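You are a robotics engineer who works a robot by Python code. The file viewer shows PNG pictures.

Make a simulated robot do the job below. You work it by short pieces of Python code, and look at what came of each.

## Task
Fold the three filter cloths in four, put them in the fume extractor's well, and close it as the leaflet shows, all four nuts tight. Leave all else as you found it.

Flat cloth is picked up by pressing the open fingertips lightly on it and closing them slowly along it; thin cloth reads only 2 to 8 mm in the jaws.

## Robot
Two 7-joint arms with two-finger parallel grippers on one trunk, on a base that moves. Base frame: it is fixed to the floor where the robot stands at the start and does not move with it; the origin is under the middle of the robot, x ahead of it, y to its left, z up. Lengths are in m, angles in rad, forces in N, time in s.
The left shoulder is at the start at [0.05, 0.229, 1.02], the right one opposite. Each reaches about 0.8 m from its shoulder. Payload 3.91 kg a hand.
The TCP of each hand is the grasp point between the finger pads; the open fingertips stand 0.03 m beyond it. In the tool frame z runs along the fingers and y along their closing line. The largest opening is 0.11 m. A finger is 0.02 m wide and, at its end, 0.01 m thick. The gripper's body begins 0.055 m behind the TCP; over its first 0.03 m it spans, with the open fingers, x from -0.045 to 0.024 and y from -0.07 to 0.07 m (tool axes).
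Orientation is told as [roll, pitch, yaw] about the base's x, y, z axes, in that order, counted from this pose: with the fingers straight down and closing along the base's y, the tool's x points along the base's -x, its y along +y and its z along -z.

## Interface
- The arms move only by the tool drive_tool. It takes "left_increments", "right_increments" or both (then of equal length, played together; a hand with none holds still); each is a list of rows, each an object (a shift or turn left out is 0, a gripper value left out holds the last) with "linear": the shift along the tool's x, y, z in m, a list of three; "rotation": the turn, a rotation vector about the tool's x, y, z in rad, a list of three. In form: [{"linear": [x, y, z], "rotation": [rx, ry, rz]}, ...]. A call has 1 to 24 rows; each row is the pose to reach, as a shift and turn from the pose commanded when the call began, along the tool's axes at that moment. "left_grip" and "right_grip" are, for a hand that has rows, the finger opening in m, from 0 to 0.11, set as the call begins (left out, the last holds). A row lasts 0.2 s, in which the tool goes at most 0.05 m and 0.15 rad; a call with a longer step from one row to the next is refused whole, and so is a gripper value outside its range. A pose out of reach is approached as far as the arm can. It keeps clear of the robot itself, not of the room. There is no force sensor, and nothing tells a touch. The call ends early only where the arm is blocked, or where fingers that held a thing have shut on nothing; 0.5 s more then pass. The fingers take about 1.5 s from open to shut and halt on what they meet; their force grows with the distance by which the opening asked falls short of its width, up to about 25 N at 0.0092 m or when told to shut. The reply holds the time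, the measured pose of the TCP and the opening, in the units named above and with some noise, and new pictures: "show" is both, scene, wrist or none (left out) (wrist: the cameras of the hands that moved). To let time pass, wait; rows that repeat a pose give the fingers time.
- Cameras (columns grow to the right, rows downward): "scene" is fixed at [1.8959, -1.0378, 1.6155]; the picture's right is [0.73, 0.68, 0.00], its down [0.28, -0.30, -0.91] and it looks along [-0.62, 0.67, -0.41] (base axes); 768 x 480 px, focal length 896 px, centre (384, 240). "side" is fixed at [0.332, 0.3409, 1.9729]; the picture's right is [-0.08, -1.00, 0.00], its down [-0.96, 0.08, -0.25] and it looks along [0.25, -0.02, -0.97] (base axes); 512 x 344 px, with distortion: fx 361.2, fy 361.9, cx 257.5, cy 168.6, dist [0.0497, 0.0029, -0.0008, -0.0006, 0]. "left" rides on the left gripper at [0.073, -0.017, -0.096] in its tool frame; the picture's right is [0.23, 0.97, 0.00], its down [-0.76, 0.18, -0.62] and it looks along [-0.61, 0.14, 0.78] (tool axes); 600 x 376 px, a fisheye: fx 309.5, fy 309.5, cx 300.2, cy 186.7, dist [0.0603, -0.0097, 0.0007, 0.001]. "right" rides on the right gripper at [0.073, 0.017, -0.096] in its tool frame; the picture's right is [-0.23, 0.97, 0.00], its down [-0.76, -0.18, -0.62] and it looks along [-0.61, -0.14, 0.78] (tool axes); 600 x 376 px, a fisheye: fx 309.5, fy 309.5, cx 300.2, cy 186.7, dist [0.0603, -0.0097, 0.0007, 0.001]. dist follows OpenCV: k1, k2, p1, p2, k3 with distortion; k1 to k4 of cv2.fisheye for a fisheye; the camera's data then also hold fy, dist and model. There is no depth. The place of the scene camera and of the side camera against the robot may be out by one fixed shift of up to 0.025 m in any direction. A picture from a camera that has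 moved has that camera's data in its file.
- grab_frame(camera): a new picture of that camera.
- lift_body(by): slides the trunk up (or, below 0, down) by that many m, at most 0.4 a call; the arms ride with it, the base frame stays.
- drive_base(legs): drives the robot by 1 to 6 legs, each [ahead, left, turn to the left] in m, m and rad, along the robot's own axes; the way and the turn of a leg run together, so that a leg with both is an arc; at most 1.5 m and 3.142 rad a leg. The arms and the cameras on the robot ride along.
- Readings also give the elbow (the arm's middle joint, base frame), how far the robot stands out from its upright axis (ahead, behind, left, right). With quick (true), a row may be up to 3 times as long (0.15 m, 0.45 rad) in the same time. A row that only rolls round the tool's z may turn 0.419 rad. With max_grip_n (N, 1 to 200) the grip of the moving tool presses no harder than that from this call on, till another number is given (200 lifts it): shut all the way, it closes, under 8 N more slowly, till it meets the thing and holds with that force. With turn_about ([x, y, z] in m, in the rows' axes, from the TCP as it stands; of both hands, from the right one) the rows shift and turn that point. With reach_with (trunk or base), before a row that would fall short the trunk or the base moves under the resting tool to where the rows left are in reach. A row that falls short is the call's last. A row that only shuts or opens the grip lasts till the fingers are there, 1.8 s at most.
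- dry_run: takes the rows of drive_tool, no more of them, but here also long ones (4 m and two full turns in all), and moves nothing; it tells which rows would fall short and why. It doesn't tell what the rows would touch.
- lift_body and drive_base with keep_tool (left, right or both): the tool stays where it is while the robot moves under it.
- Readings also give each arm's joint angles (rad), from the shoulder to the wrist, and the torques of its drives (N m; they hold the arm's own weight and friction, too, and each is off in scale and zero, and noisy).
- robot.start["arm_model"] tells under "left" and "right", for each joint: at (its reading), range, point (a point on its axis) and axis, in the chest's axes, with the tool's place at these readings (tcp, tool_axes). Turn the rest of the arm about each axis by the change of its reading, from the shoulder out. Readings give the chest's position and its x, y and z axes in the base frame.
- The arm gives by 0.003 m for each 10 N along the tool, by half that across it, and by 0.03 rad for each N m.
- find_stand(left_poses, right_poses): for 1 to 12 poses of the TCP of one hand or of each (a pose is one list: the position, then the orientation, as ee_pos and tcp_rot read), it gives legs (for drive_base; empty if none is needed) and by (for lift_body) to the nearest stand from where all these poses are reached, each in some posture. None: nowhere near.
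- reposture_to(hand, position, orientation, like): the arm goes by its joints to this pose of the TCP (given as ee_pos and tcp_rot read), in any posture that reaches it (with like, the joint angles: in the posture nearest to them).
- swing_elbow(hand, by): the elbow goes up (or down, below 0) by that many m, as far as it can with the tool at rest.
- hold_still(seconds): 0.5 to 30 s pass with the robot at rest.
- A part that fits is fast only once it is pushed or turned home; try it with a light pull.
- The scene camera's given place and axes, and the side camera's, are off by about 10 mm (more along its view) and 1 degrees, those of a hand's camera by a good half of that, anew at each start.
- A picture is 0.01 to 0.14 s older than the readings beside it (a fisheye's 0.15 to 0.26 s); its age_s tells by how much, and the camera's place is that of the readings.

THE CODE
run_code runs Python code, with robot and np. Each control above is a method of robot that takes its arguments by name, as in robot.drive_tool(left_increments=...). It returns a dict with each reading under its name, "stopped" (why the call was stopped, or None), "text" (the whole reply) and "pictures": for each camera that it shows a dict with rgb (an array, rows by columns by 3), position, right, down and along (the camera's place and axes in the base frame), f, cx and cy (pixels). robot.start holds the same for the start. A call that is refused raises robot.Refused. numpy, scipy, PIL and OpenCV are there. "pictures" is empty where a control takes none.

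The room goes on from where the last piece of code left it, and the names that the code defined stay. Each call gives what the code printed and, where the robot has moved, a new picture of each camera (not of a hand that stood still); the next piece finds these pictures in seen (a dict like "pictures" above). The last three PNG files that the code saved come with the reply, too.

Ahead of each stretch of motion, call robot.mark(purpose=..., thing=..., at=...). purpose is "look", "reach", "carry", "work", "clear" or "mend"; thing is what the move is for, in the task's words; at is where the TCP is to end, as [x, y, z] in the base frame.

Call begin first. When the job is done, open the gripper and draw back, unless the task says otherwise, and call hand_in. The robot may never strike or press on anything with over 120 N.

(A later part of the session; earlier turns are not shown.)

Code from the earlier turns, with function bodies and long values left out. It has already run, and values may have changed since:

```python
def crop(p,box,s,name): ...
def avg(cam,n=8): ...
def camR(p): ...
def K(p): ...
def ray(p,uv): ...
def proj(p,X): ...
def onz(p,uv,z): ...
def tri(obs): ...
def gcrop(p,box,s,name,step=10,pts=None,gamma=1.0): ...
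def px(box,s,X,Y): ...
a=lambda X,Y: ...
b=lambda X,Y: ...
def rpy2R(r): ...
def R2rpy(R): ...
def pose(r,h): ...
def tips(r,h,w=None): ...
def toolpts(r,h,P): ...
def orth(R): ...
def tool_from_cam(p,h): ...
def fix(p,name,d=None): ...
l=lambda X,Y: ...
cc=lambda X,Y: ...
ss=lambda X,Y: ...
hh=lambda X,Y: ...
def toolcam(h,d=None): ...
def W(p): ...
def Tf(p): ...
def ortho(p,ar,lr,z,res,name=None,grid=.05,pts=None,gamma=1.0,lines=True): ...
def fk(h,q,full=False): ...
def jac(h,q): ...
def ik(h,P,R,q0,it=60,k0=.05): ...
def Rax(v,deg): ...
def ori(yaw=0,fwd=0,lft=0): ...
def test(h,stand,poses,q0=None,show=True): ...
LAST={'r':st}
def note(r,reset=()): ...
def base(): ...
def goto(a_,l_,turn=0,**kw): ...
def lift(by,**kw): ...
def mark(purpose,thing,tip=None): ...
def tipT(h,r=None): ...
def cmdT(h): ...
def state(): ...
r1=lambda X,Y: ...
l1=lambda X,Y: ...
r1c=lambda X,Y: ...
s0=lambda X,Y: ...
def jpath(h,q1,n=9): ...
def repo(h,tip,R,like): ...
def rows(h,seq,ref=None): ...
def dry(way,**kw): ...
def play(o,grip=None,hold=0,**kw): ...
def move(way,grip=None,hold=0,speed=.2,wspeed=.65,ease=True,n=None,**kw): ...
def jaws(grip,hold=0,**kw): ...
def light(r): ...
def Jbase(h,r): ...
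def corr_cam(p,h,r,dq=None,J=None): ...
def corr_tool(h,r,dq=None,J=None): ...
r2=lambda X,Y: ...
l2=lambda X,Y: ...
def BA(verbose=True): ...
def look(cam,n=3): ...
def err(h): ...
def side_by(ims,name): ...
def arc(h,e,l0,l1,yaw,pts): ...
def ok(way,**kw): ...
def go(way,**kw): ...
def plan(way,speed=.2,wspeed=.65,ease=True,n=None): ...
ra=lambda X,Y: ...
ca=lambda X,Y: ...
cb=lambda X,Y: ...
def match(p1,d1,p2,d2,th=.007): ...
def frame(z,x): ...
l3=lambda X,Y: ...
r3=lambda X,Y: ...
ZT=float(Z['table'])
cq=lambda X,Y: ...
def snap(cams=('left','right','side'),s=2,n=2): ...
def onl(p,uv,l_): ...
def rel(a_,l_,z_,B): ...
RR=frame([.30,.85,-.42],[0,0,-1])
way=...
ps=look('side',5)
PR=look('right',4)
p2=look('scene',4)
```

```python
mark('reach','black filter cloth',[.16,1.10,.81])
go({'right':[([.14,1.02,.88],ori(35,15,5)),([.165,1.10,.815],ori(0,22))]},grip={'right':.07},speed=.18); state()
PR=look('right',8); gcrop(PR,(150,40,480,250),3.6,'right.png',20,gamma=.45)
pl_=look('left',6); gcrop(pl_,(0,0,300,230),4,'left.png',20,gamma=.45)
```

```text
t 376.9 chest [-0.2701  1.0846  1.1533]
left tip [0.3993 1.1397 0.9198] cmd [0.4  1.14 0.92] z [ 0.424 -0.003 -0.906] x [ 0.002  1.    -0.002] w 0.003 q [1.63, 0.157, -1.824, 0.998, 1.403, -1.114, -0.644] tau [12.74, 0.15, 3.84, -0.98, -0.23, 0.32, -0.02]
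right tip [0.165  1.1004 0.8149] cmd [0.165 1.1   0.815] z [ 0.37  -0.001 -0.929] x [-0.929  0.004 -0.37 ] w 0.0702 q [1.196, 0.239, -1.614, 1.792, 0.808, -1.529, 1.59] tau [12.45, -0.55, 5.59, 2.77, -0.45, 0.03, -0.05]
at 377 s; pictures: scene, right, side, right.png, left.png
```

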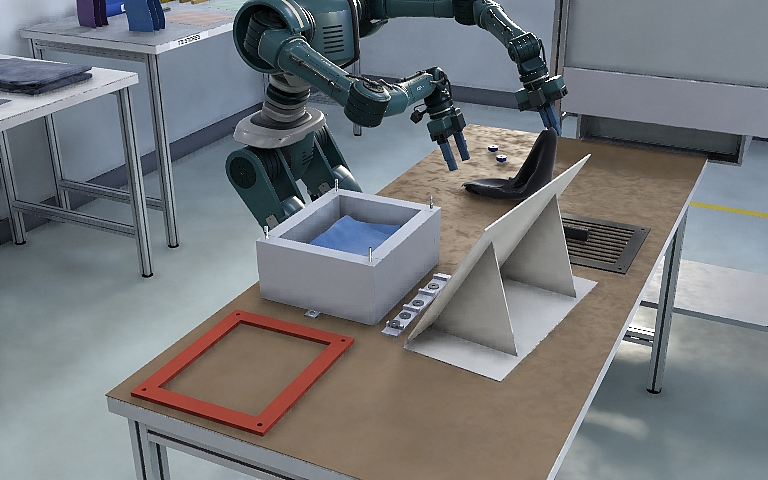

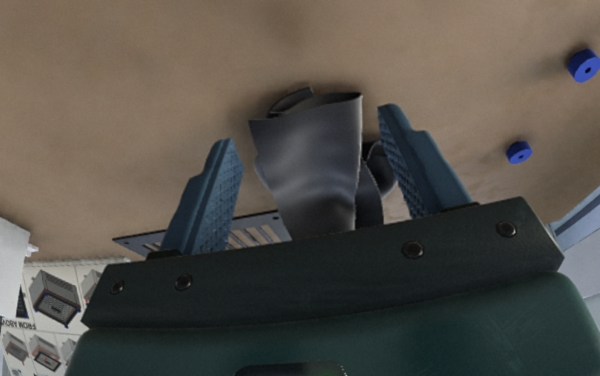

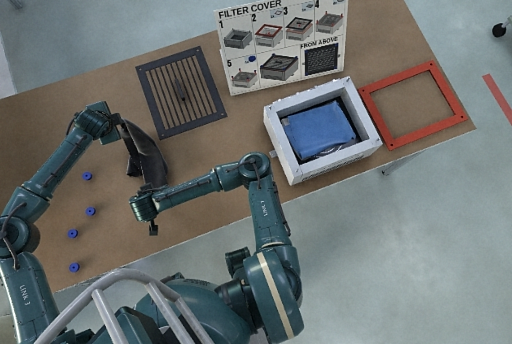

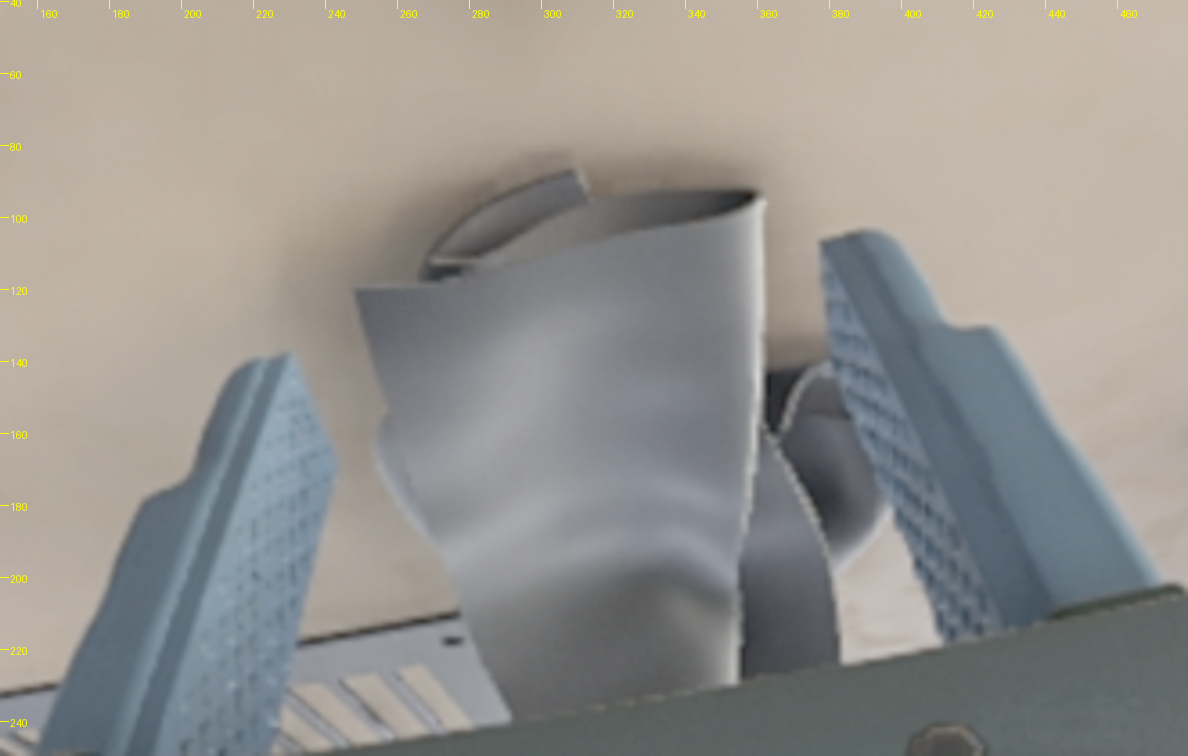

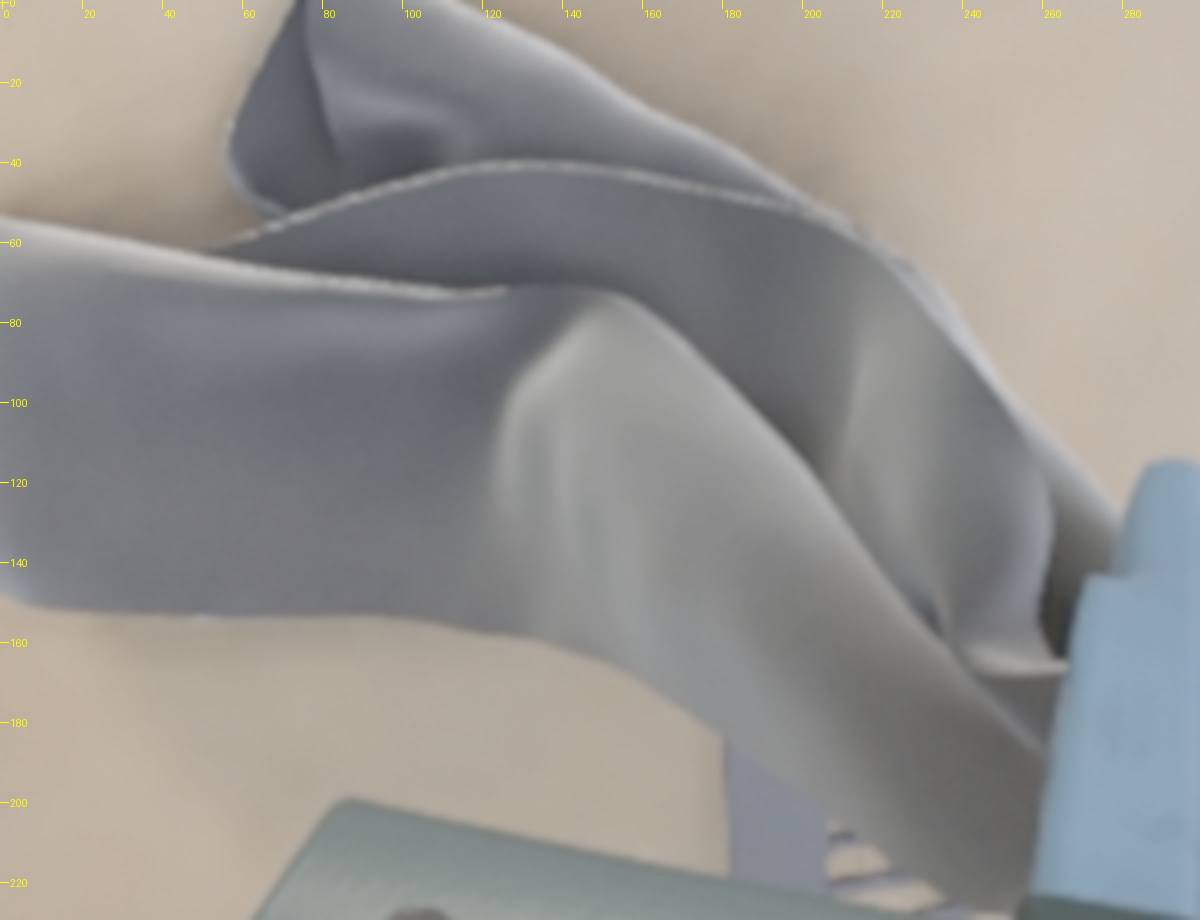

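```python
print([Tf(onz(PR,u,z_)) for u,z_ in [((248,120),.785),((362,94),.778),((269,112),.772),((310,87),.763)]])
eR=err('right')
mark('work','black filter cloth',[.245,1.0,.762])
way={'right':[(np.array([.212,1.118,.80])-eR,ori(0,8)),(np.array([.214,1.118,ZT+.003])-eR,ori(0,5)),(np.array([.220,1.06,ZT+.002])-eR,ori(5,5)),(np.array([.24,1.0,ZT+.001])-eR,ori(15,5)),(np.array([.24,1.0,.80])-eR,ori(20,5)),(np.array([.22,.99,.84])-eR,ori(35,5))]}
go(way,grip={'right':.004},speed=[.06,.05,.07,.07,.1,.15]); state()
PR=look('right',6); gcrop(PR,(150,0,600,250),2.6,'right.png',20,gamma=.45)
ps=look('side',5); ortho(ps,(.05,.45),(.9,1.3),ZT+.005,.0005,'side.png',grid=.02,gamma=.5,lines=False)
pl_=look('left',6); gcrop(pl_,(0,0,300,260),3.5,'left.png',20,gamma=.45)
```

```text
[array([0.181 , 1.0671, 0.785 ]), array([0.1886, 1.1368, 0.778 ]), array([0.1918, 1.0774, 0.772 ]), array([0.1875, 1.1065, 0.763 ])]
t 381.8 chest [-0.2702  1.0846  1.1538]
left tip [0.3992 1.1399 0.9198] cmd [0.4  1.14 0.92] z [ 0.424 -0.003 -0.906] x [ 0.002  1.    -0.002] w 0.003 q [1.628, 0.157, -1.824, 0.998, 1.403, -1.112, -0.644] tau [13.03, -0.36, 3.83, -0.75, -0.3, 0.23, 0.0]
right tip [0.2159 0.987  0.836 ] cmd [0.2162 0.9878 0.8361] z [ 0.089  0.003 -0.996] x [-0.814 -0.575 -0.075] w 0.0039 q [1.312, 0.501, -1.538, 1.63, 1.26, -1.454, 0.529] tau [13.96, -0.23, 6.29, 1.62, 0.05, 0.11, -0.04]
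at 382 s; pictures: scene, right, side, right.png, side.png, left.png
```

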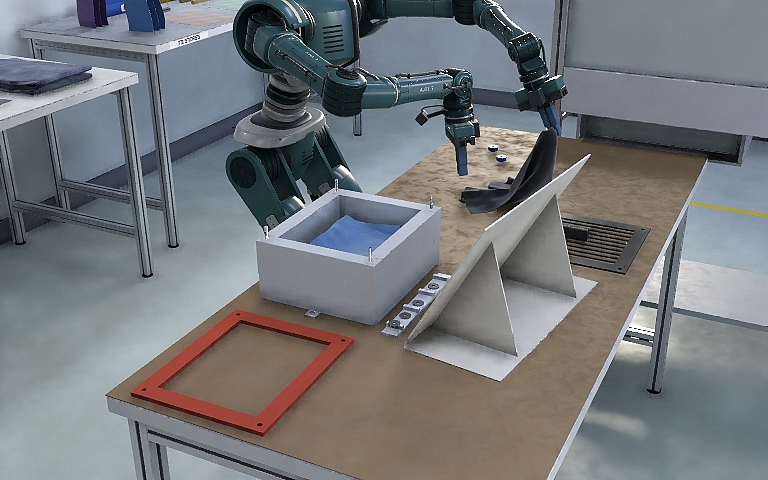

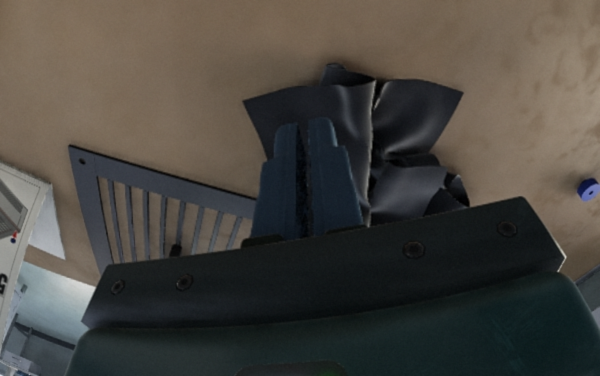

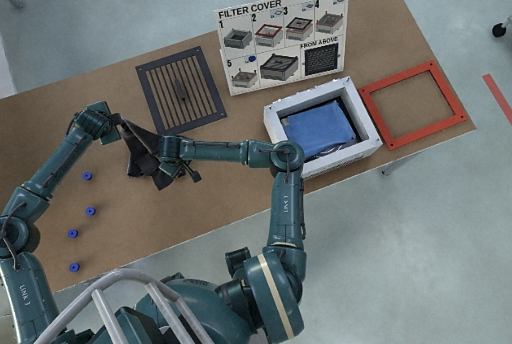

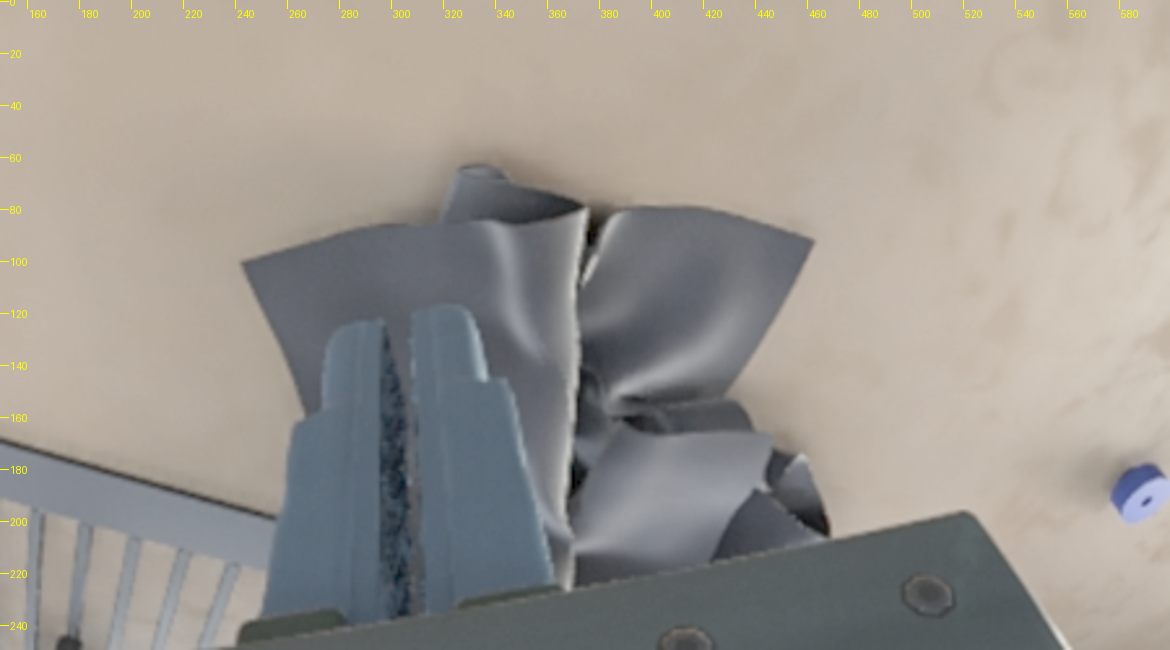

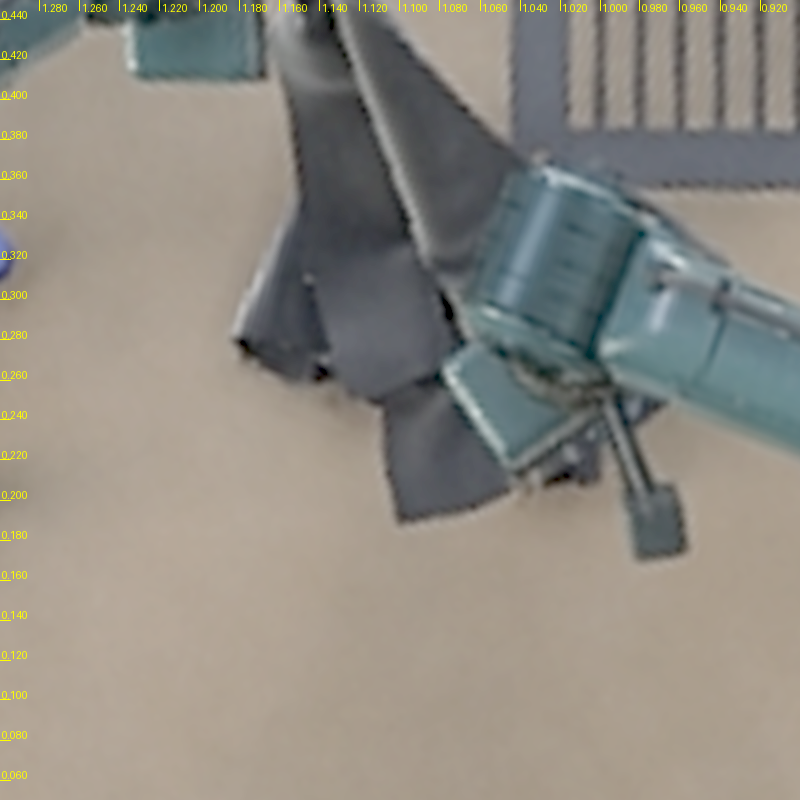

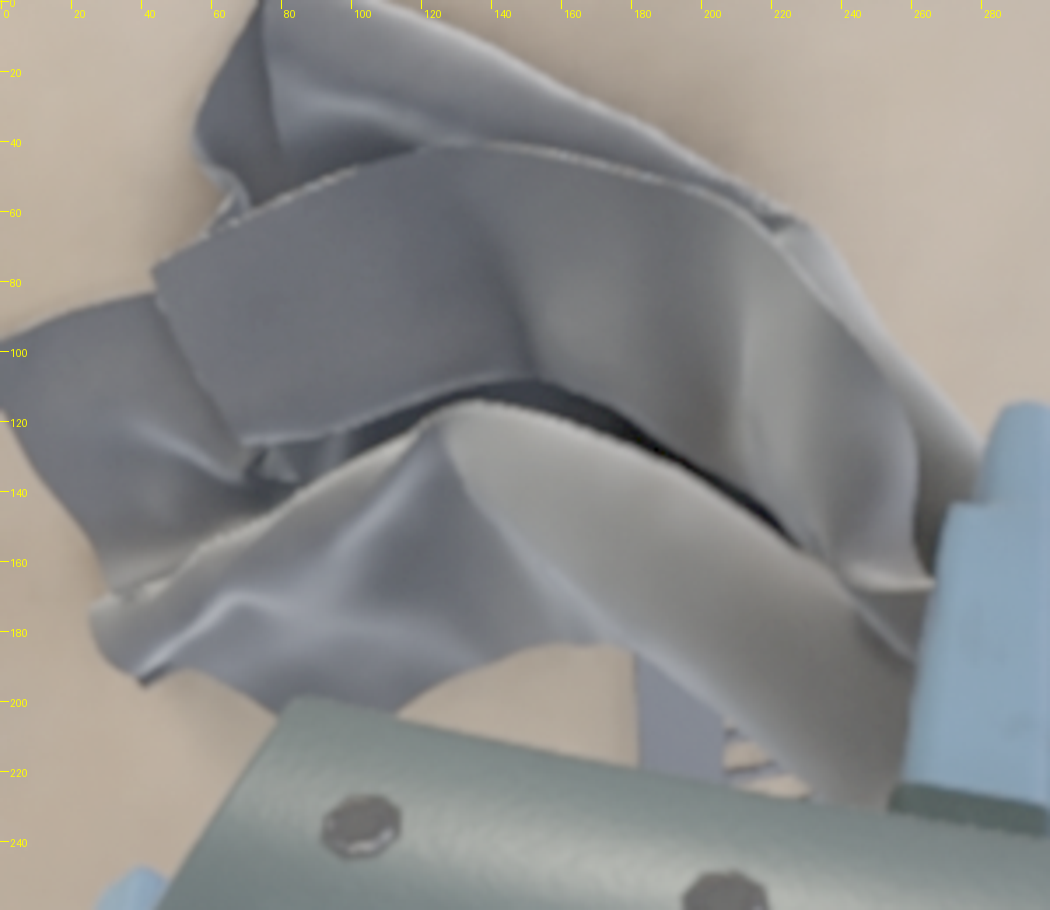

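```python
ortho(PR,(.16,.36),(.88,1.14),ZT+.002,.0003,'o.png',grid=.02,gamma=.5,lines=False)
for u in [(242.3,100.8),(266,158),(285,88),(463,92)]: print(Tf(onz(PR,u,ZT+.002)))
p2=look('scene',4); gcrop(p2,(440,110,580,230),7,'scene.png',20,gamma=.5)
X,e=tri([(PR,(242.3,100.8)),(p2,(471,214))]); print(Tf(X),e)
```

```text
[0.2582 0.9517 0.7617]
[0.3039 0.9843 0.7617]
[0.2373 0.9777 0.7617]
[0.1851 1.1001 0.7617]
[0.2599 0.9515 0.7586] [0.0002, 0.0002]
at 382 s; pictures: o.png, scene.png
```

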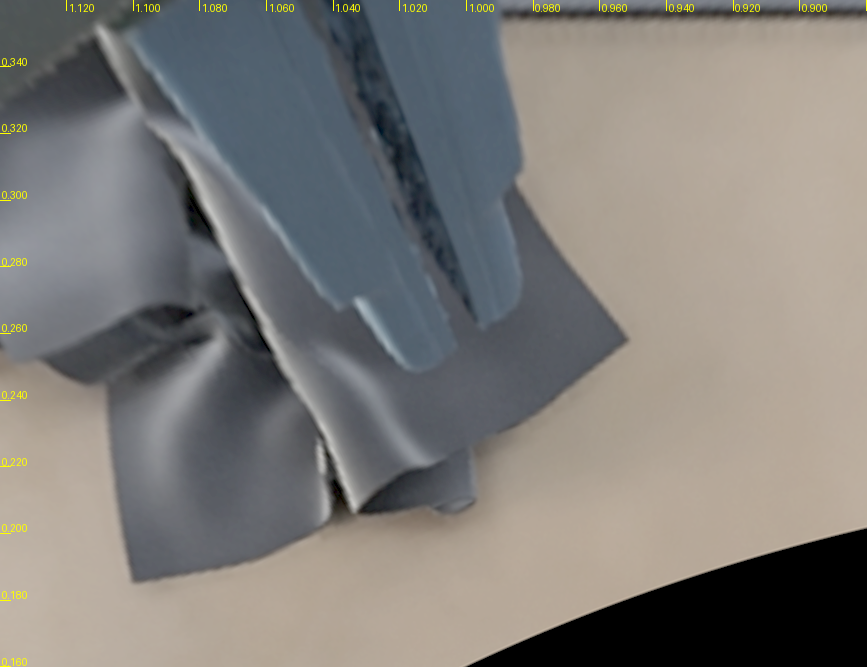

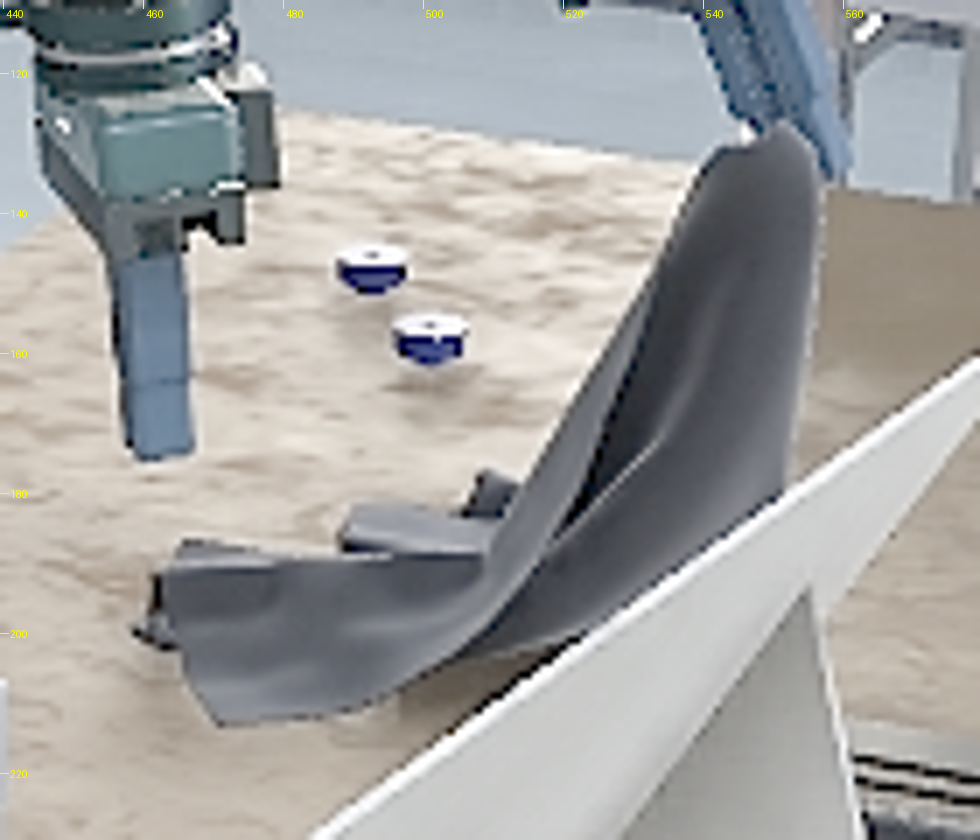

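```python
Bc=np.array([.2585,.9517]); u_=np.array([.813,.582]); v_=np.array([-.582,.813])
ctr=Bc+.015*u_+.022*v_; eR=err('right'); t1=np.array([*ctr,ZT-.0008])-eR
mark('reach','black filter cloth',t1)
go({'right':[(t1+[0,0,.025],ori(35.5)),(t1,ori(35.5))]},grip={'right':.031},speed=[.09,.04]); state()
jaws({'right':.016}); jaws({'right':0}); state()
PR=look('right',3); gcrop(PR,(150,0,600,250),2.6,'right.png',20,gamma=.45)
```

```text
t 383.6 chest [-0.2708  1.0847  1.1539]
left tip [0.3986 1.1398 0.9205] cmd [0.4  1.14 0.92] z [ 0.426 -0.003 -0.905] x [ 0.002  1.    -0.002] w 0.003 q [1.628, 0.157, -1.824, 0.998, 1.403, -1.112, -0.644] tau [12.59, -0.23, 3.58, -0.92, -0.27, 0.3, -0.02]
right tip [0.2527 0.9762 0.7574] cmd [0.2534 0.9764 0.7544] z [ 0.005  0.001 -1.   ] x [-0.811 -0.584 -0.005] w 0.0309 q [1.201, 0.377, -1.552, 1.248, 1.274, -1.349, 0.276] tau [12.12, -0.22, 4.24, 1.22, -0.06, 0.3, -0.06]
t 389.5 chest [-0.2705  1.0848  1.1537]
left tip [0.3988 1.14   0.9201] cmd [0.4  1.14 0.92] z [ 0.424 -0.003 -0.906] x [ 0.002  1.    -0.002] w 0.003 q [1.628, 0.157, -1.824, 0.998, 1.403, -1.112, -0.644] tau [12.89, -0.11, 3.62, -1.01, -0.25, 0.25, -0.01]
right tip [0.2538 0.9766 0.7574] cmd [0.2534 0.9764 0.7544] z [ 0.     0.003 -1.   ] x [-0.816 -0.579 -0.002] w 0.0 q [1.201, 0.374, -1.548, 1.237, 1.278, -1.353, 0.274] tau [12.32, 0.63, 3.71, 1.34, -0.03, -0.05, -0.03]
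at 390 s; pictures: scene, right, side, right.png
```

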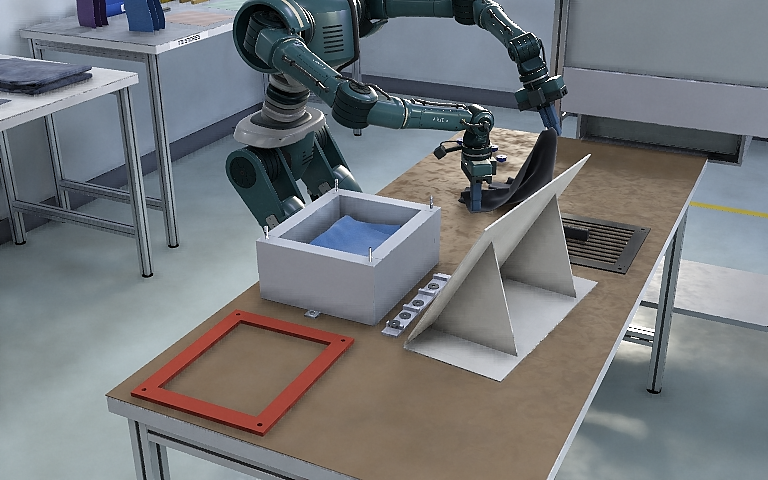

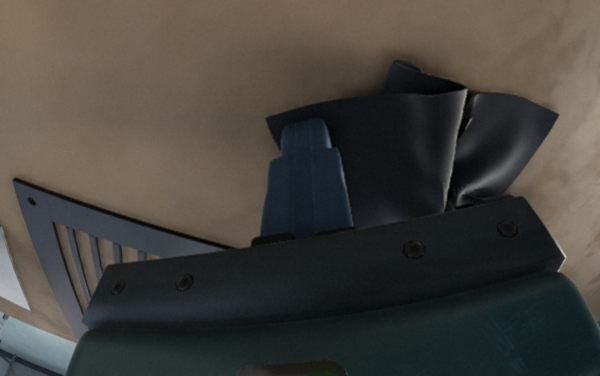

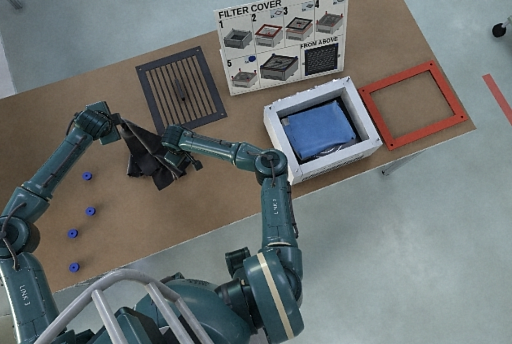

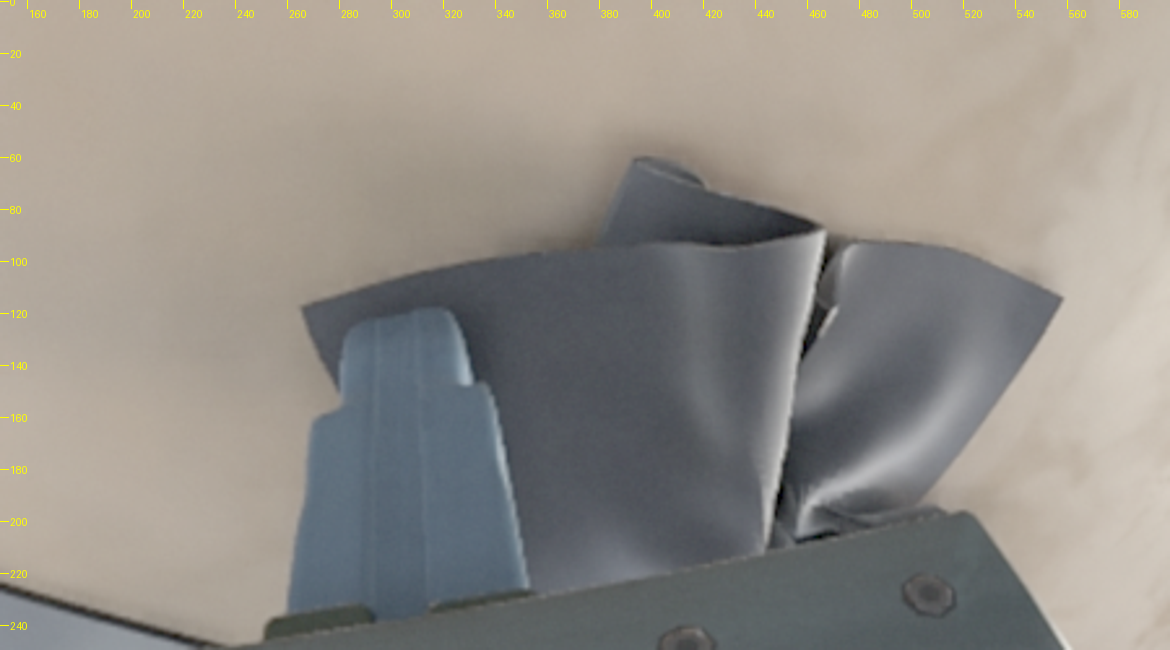

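```python
Bc=Tf(onz(PR,(265.5,117.5),ZT+.002))[:2]; print(Bc)
ctr=Bc+.016*u_+.0335*v_; eR=err('right'); t1=np.array([*ctr,ZT-.001])-eR
pr,Rr=cmdT('right'); Rg=Rax([*u_,0],1.0)@ori(35.5)
print((Rg[:,1]*np.sign(Rg[:2,1]@v_)))
mark('mend','black filter cloth',t1)
go({'right':[(pr+[0,0,.018],Rr)]},speed=.08)
go({'right':[(t1+[0,0,.02],Rg),(t1,Rg)]},grip={'right':.05},speed=[.02,.04]); state()
jaws({'right':.022}); state()
PR=look('right',3); gcrop(PR,(150,0,600,250),2.6,'right.png',20,gamma=.45)
```

```text
[0.2552 0.9552]
[-0.5806  0.814   0.0175]
t 392.3 chest [-0.2709  1.0845  1.1531]
left tip [0.3986 1.1398 0.9206] cmd [0.4  1.14 0.92] z [ 0.426 -0.003 -0.905] x [ 0.002  1.    -0.002] w 0.003 q [1.63, 0.159, -1.824, 0.998, 1.403, -1.114, -0.644] tau [12.29, -0.27, 3.55, -0.88, -0.31, 0.35, -0.01]
right tip [0.2436 0.9904 0.7584] cmd [0.2436 0.9902 0.7544] z [-0.01   0.019 -1.   ] x [-0.814 -0.58  -0.003] w 0.0501 q [1.206, 0.367, -1.56, 1.271, 1.297, -1.347, 0.311] tau [11.42, -0.69, 3.86, 1.09, -0.13, 0.33, -0.02]
t 393.3 chest [-0.2707  1.0846  1.1529]
left tip [0.3987 1.14   0.9201] cmd [0.4  1.14 0.92] z [ 0.424 -0.003 -0.906] x [ 0.002  1.    -0.002] w 0.003 q [1.63, 0.159, -1.824, 0.998, 1.403, -1.114, -0.644] tau [12.92, -0.46, 3.53, -1.03, -0.27, 0.28, -0.03]
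right tip [0.2438 0.9911 0.7579] cmd [0.2436 0.9902 0.7544] z [-0.007  0.018 -1.   ] x [-0.816 -0.578 -0.005] w 0.0222 q [1.204, 0.367, -1.56, 1.271, 1.292, -1.347, 0.316] tau [11.93, 1.11, 3.1, 1.3, -0.3, -0.12, 0.03]
at 393 s; pictures: scene, right, side, right.png
```

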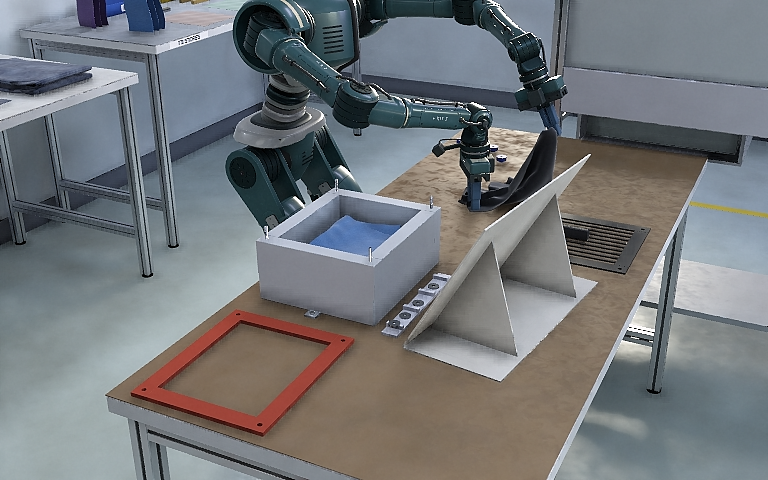

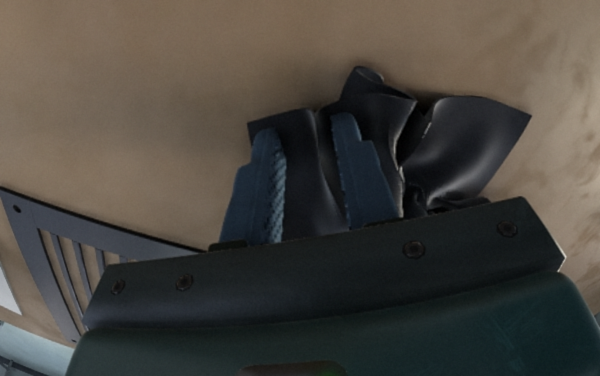

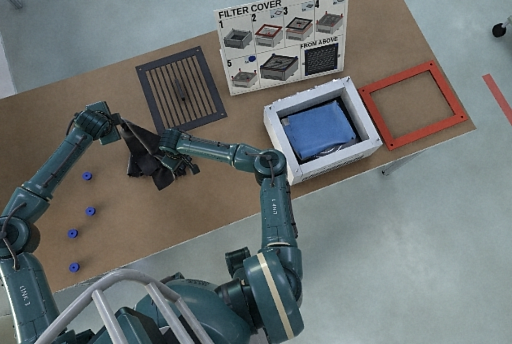

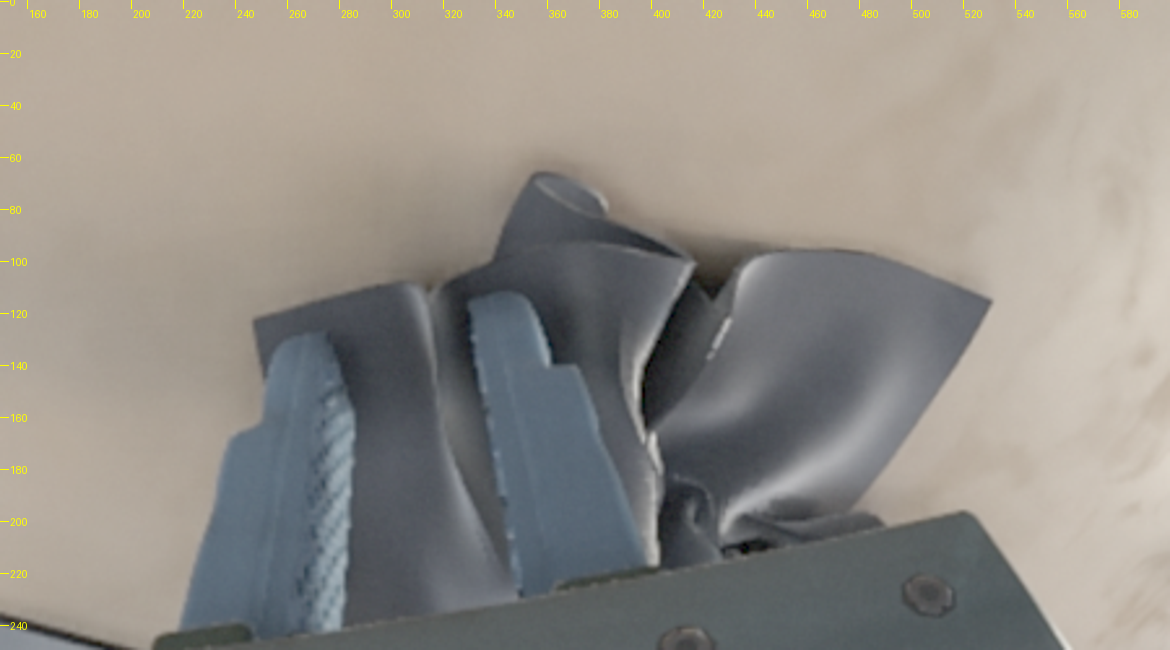

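```python
jaws({'right':0}); state()
assert LAST['r']['right_gripper_width']>.002
pr,Rr=cmdT('right'); pl,Rl=cmdT('left')
way={'left':[(pl+[-.005,.003,.01],Rl),([.33,1.18,1.0],ori(-90,18)),([.20,1.215,1.12],ori(-90,12))],
     'right':[(pr+[0,0,.04],Rr),([.25,.96,.95],ori(65,6)),([.20,.925,1.12],ori(90,12))]}
mark('work','black filter cloth',[.20,1.215,1.12])
go(way,speed=.16); state()
ps=look('side',1); gcrop(ps,(0,80,260,280),4,'side.png',20,gamma=.55)
p2=look('scene',1); gcrop(p2,(380,0,640,240),4,'scene.png',20,gamma=.55)
```

```text
t 398.5 chest [-0.2705  1.0846  1.1529]
left tip [0.3988 1.14   0.9201] cmd [0.4  1.14 0.92] z [ 0.424 -0.003 -0.906] x [ 0.002  1.    -0.002] w 0.003 q [1.63, 0.159, -1.824, 0.998, 1.403, -1.114, -0.644] tau [13.01, -0.32, 3.61, -0.74, -0.23, 0.28, -0.04]
right tip [0.2439 0.9907 0.7576] cmd [0.2436 0.9902 0.7544] z [-0.005  0.011 -1.   ] x [-0.816 -0.579 -0.002] w 0.0039 q [1.206, 0.363, -1.562, 1.271, 1.288, -1.351, 0.318] tau [11.96, 0.21, 3.74, 1.66, 0.12, -0.05, -0.03]
t 401.6 chest [-0.2697  1.0846  1.1542]
left tip [0.2    1.2159 1.1206] cmd [0.2   1.215 1.12 ] z [ 0.209  0.002 -0.978] x [0.002 1.    0.002] w 0.003 q [2.073, 0.613, -1.637, 1.726, 1.822, -1.637, -0.459] tau [9.02, -2.05, 4.1, -1.94, -0.1, -0.04, -0.09]
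right tip [0.1997 0.9253 1.1198] cmd [0.2   0.925 1.12 ] z [ 0.207 -0.001 -0.978] x [ 0.003 -1.     0.002] w 0.0027 q [1.854, 0.677, -1.351, 1.751, 1.679, -1.822, -0.48] tau [12.44, -0.97, 5.87, -1.37, -0.1, -0.03, -0.06]
at 402 s; pictures: scene, right, left, side, side.png, scene.png
```

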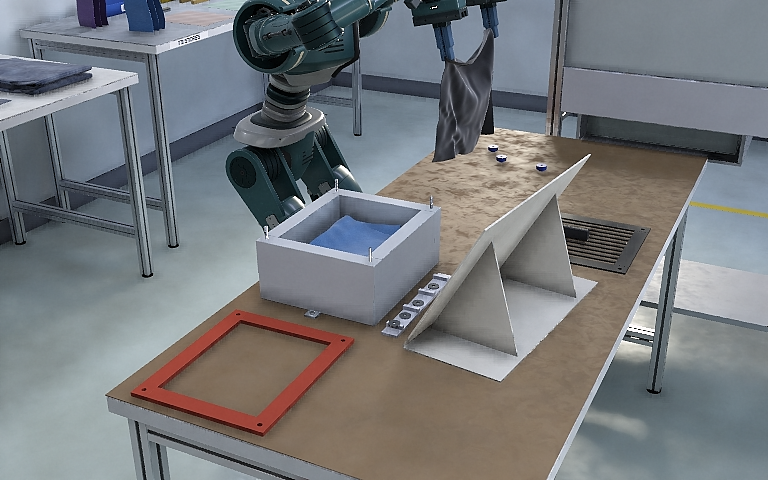

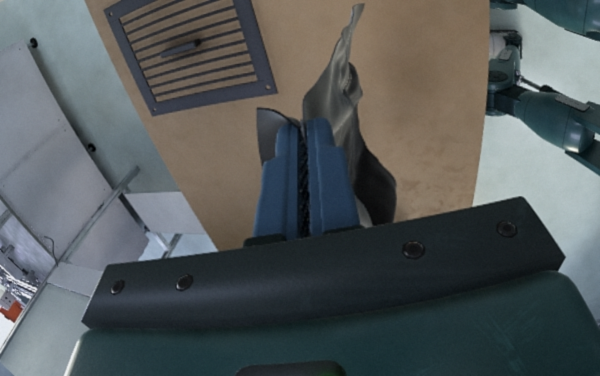

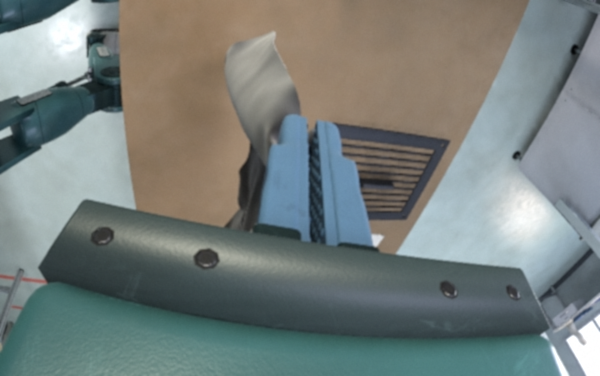

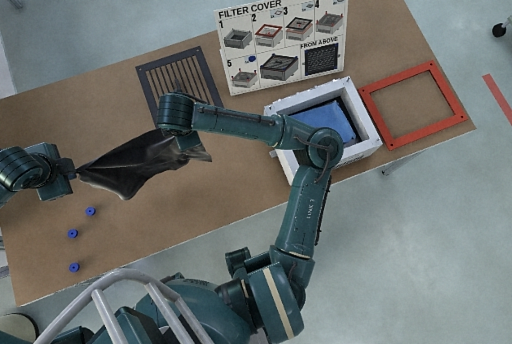

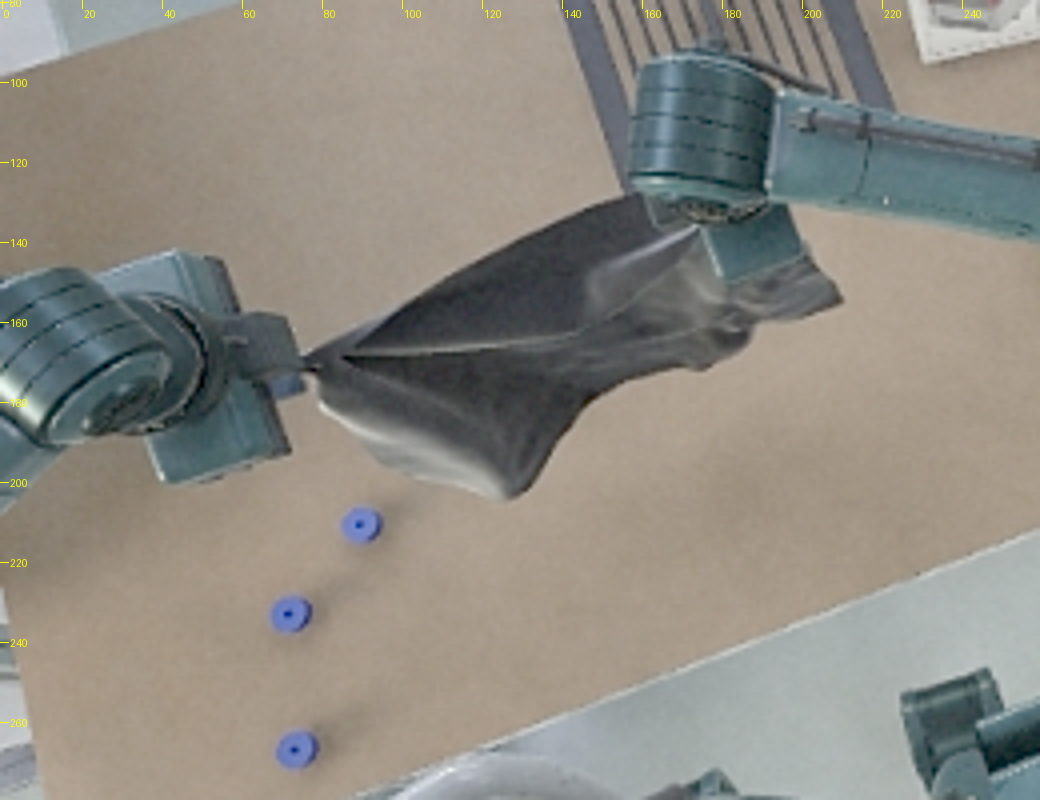

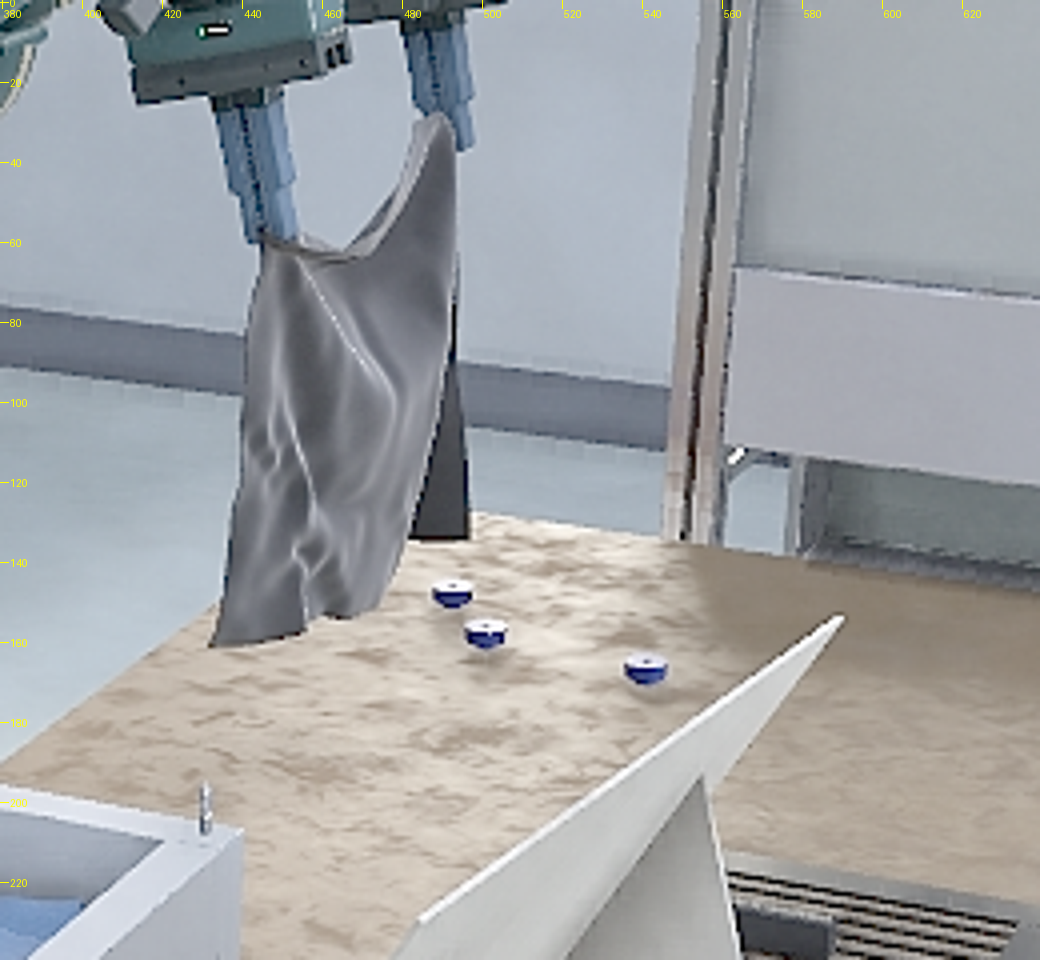

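```python
way={'left':[([.06,1.222,1.04],ori(-90,0))],'right':[([.055,0.904,1.036],ori(90,0))]}
mark('work','black filter cloth',[.06,1.222,1.04])
go(way,speed=.10); state()
ps=look('side',1); gcrop(ps,(0,100,260,300),4,'side.png',20,gamma=.55)
p2=look('scene',1); gcrop(p2,(340,20,600,260),4,'scene.png',20,gamma=.55)
```

```text
t 405.0 chest [-0.2697  1.0845  1.1537]
left tip [0.059  1.2207 1.0401] cmd [0.06  1.222 1.04 ] z [ 0.002 -0.005 -1.   ] x [ 0.004  1.    -0.005] w 0.003 q [2.019, 0.771, -1.662, 2.201, 1.96, -1.559, -0.161] tau [7.25, -1.07, 3.12, -1.55, -0.13, -1.07, 0.03]
right tip [0.0542 0.9055 1.0363] cmd [0.055 0.904 1.036] z [-0.003  0.007 -1.   ] x [-0.001 -1.    -0.007] w 0.0027 q [1.735, 0.922, -1.356, 2.257, 1.876, -1.765, -0.194] tau [9.68, 0.32, 4.23, -1.72, -0.08, -1.06, 0.02]
at 406 s; pictures: scene, right, left, side, side.png, scene.png
```

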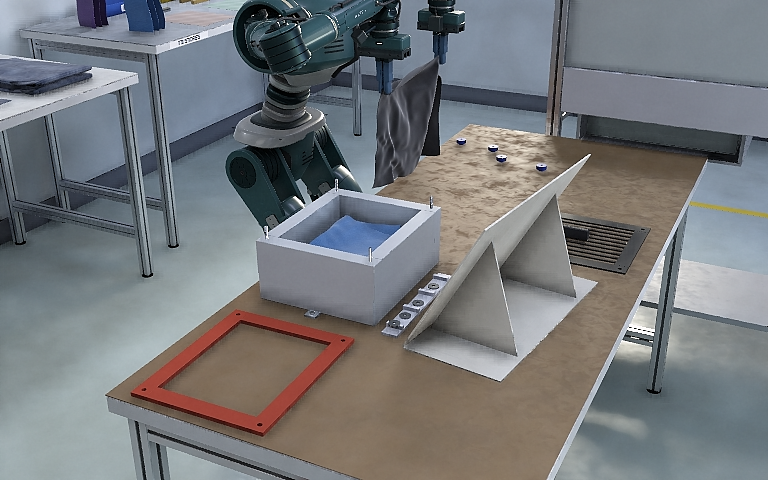

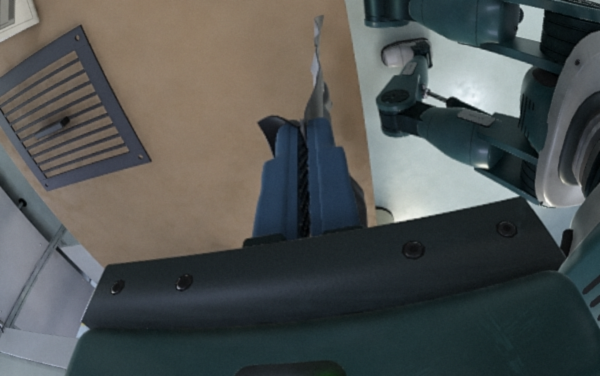

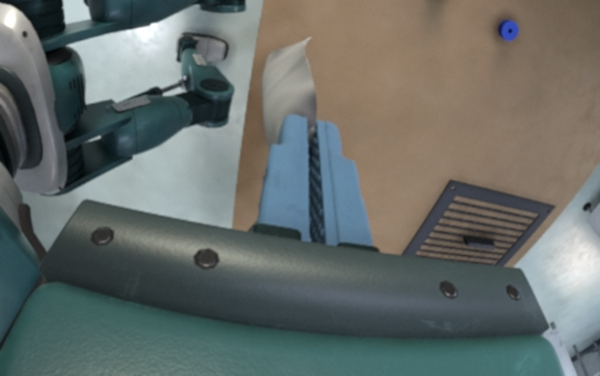

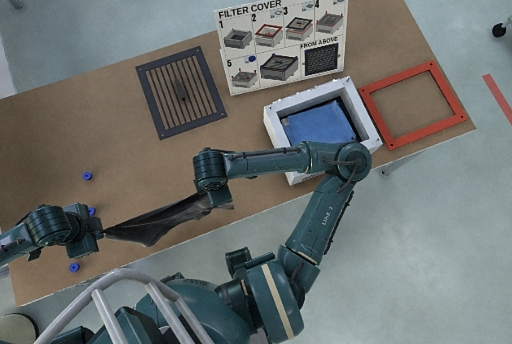

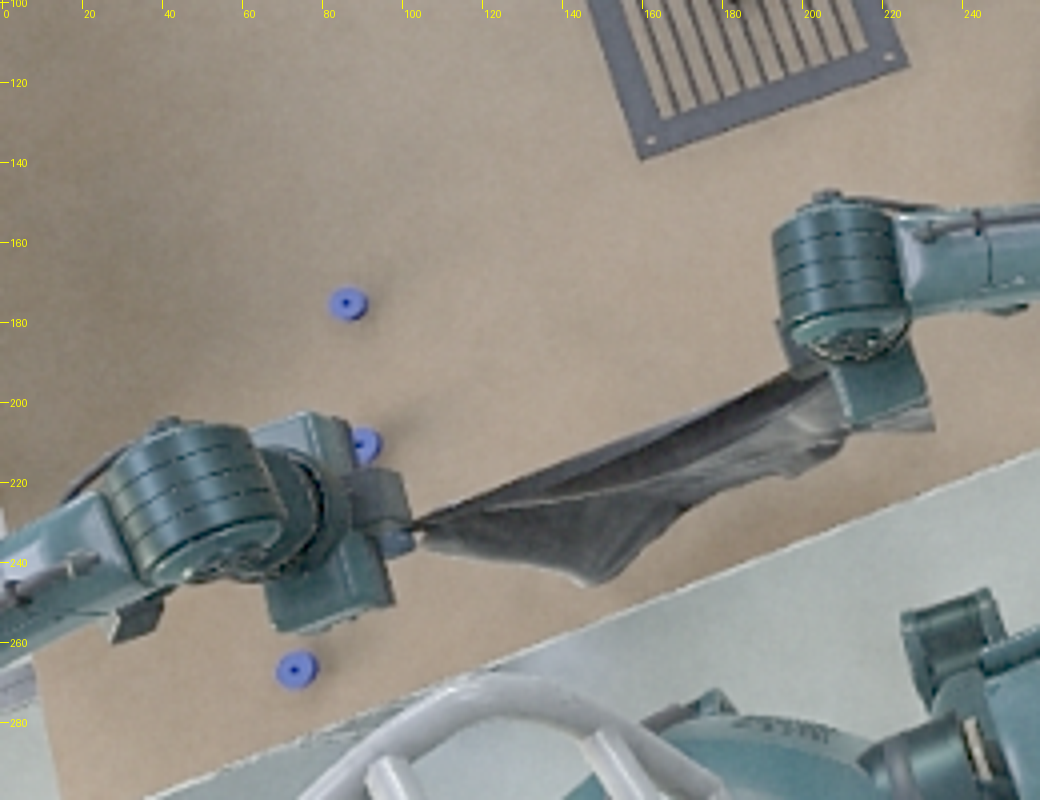

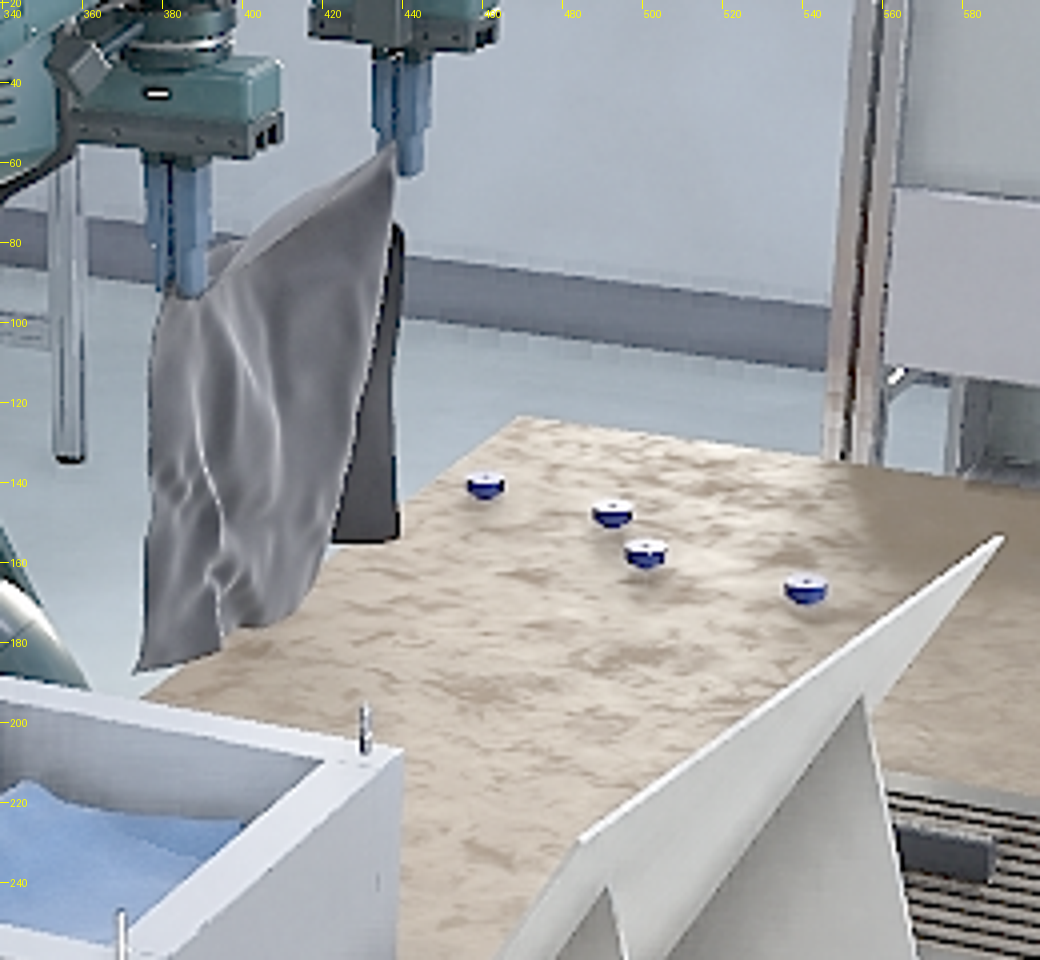

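```python
path=[(.062,1.003),(.105,.970),(.20,.882),(.275,.808),(.312,.774)]
way={'left':[([a_+.002,1.2205,z_+.002],ori(-90,0)) for a_,z_ in path],'right':[([a_-.004,0.9065,z_-.004],ori(90,0)) for a_,z_ in path]}
mark('work','black filter cloth',[.314,1.2205,.776])
go(way,speed=.12); state()
ps=look('side',4); ortho(ps,(-.02,.45),(.8,1.35),ZT,.0006,'side.png',lines=False,gamma=.5)
P=snap(('left','right'),n=3)
for h in P: gcrop(P[h],(0,0,600,260),2,h+'.png',50,gamma=.5)
```

```text
t 409.9 chest [-0.2699  1.0846  1.1539]
left tip [0.314  1.2197 0.776 ] cmd [0.314  1.2205 0.776 ] z [-0.003 -0.004 -1.   ] x [ 0.001  1.    -0.004] w 0.003 q [1.4, 0.269, -1.838, 0.915, 1.635, -1.223, -0.916] tau [12.09, 0.7, 3.07, -1.0, -0.29, -0.43, -0.08]
right tip [0.3071 0.9077 0.7699] cmd [0.308  0.9065 0.77  ] z [-0.002  0.005 -1.   ] x [ 0.001 -1.    -0.005] w 0.0027 q [1.272, 0.4, -1.576, 1.0, 1.407, -1.318, -0.951] tau [16.33, 2.62, 4.09, 0.6, -0.49, -0.22, 0.01]
at 410 s; pictures: scene, right, left, side, side.png, left.png, right.png
```

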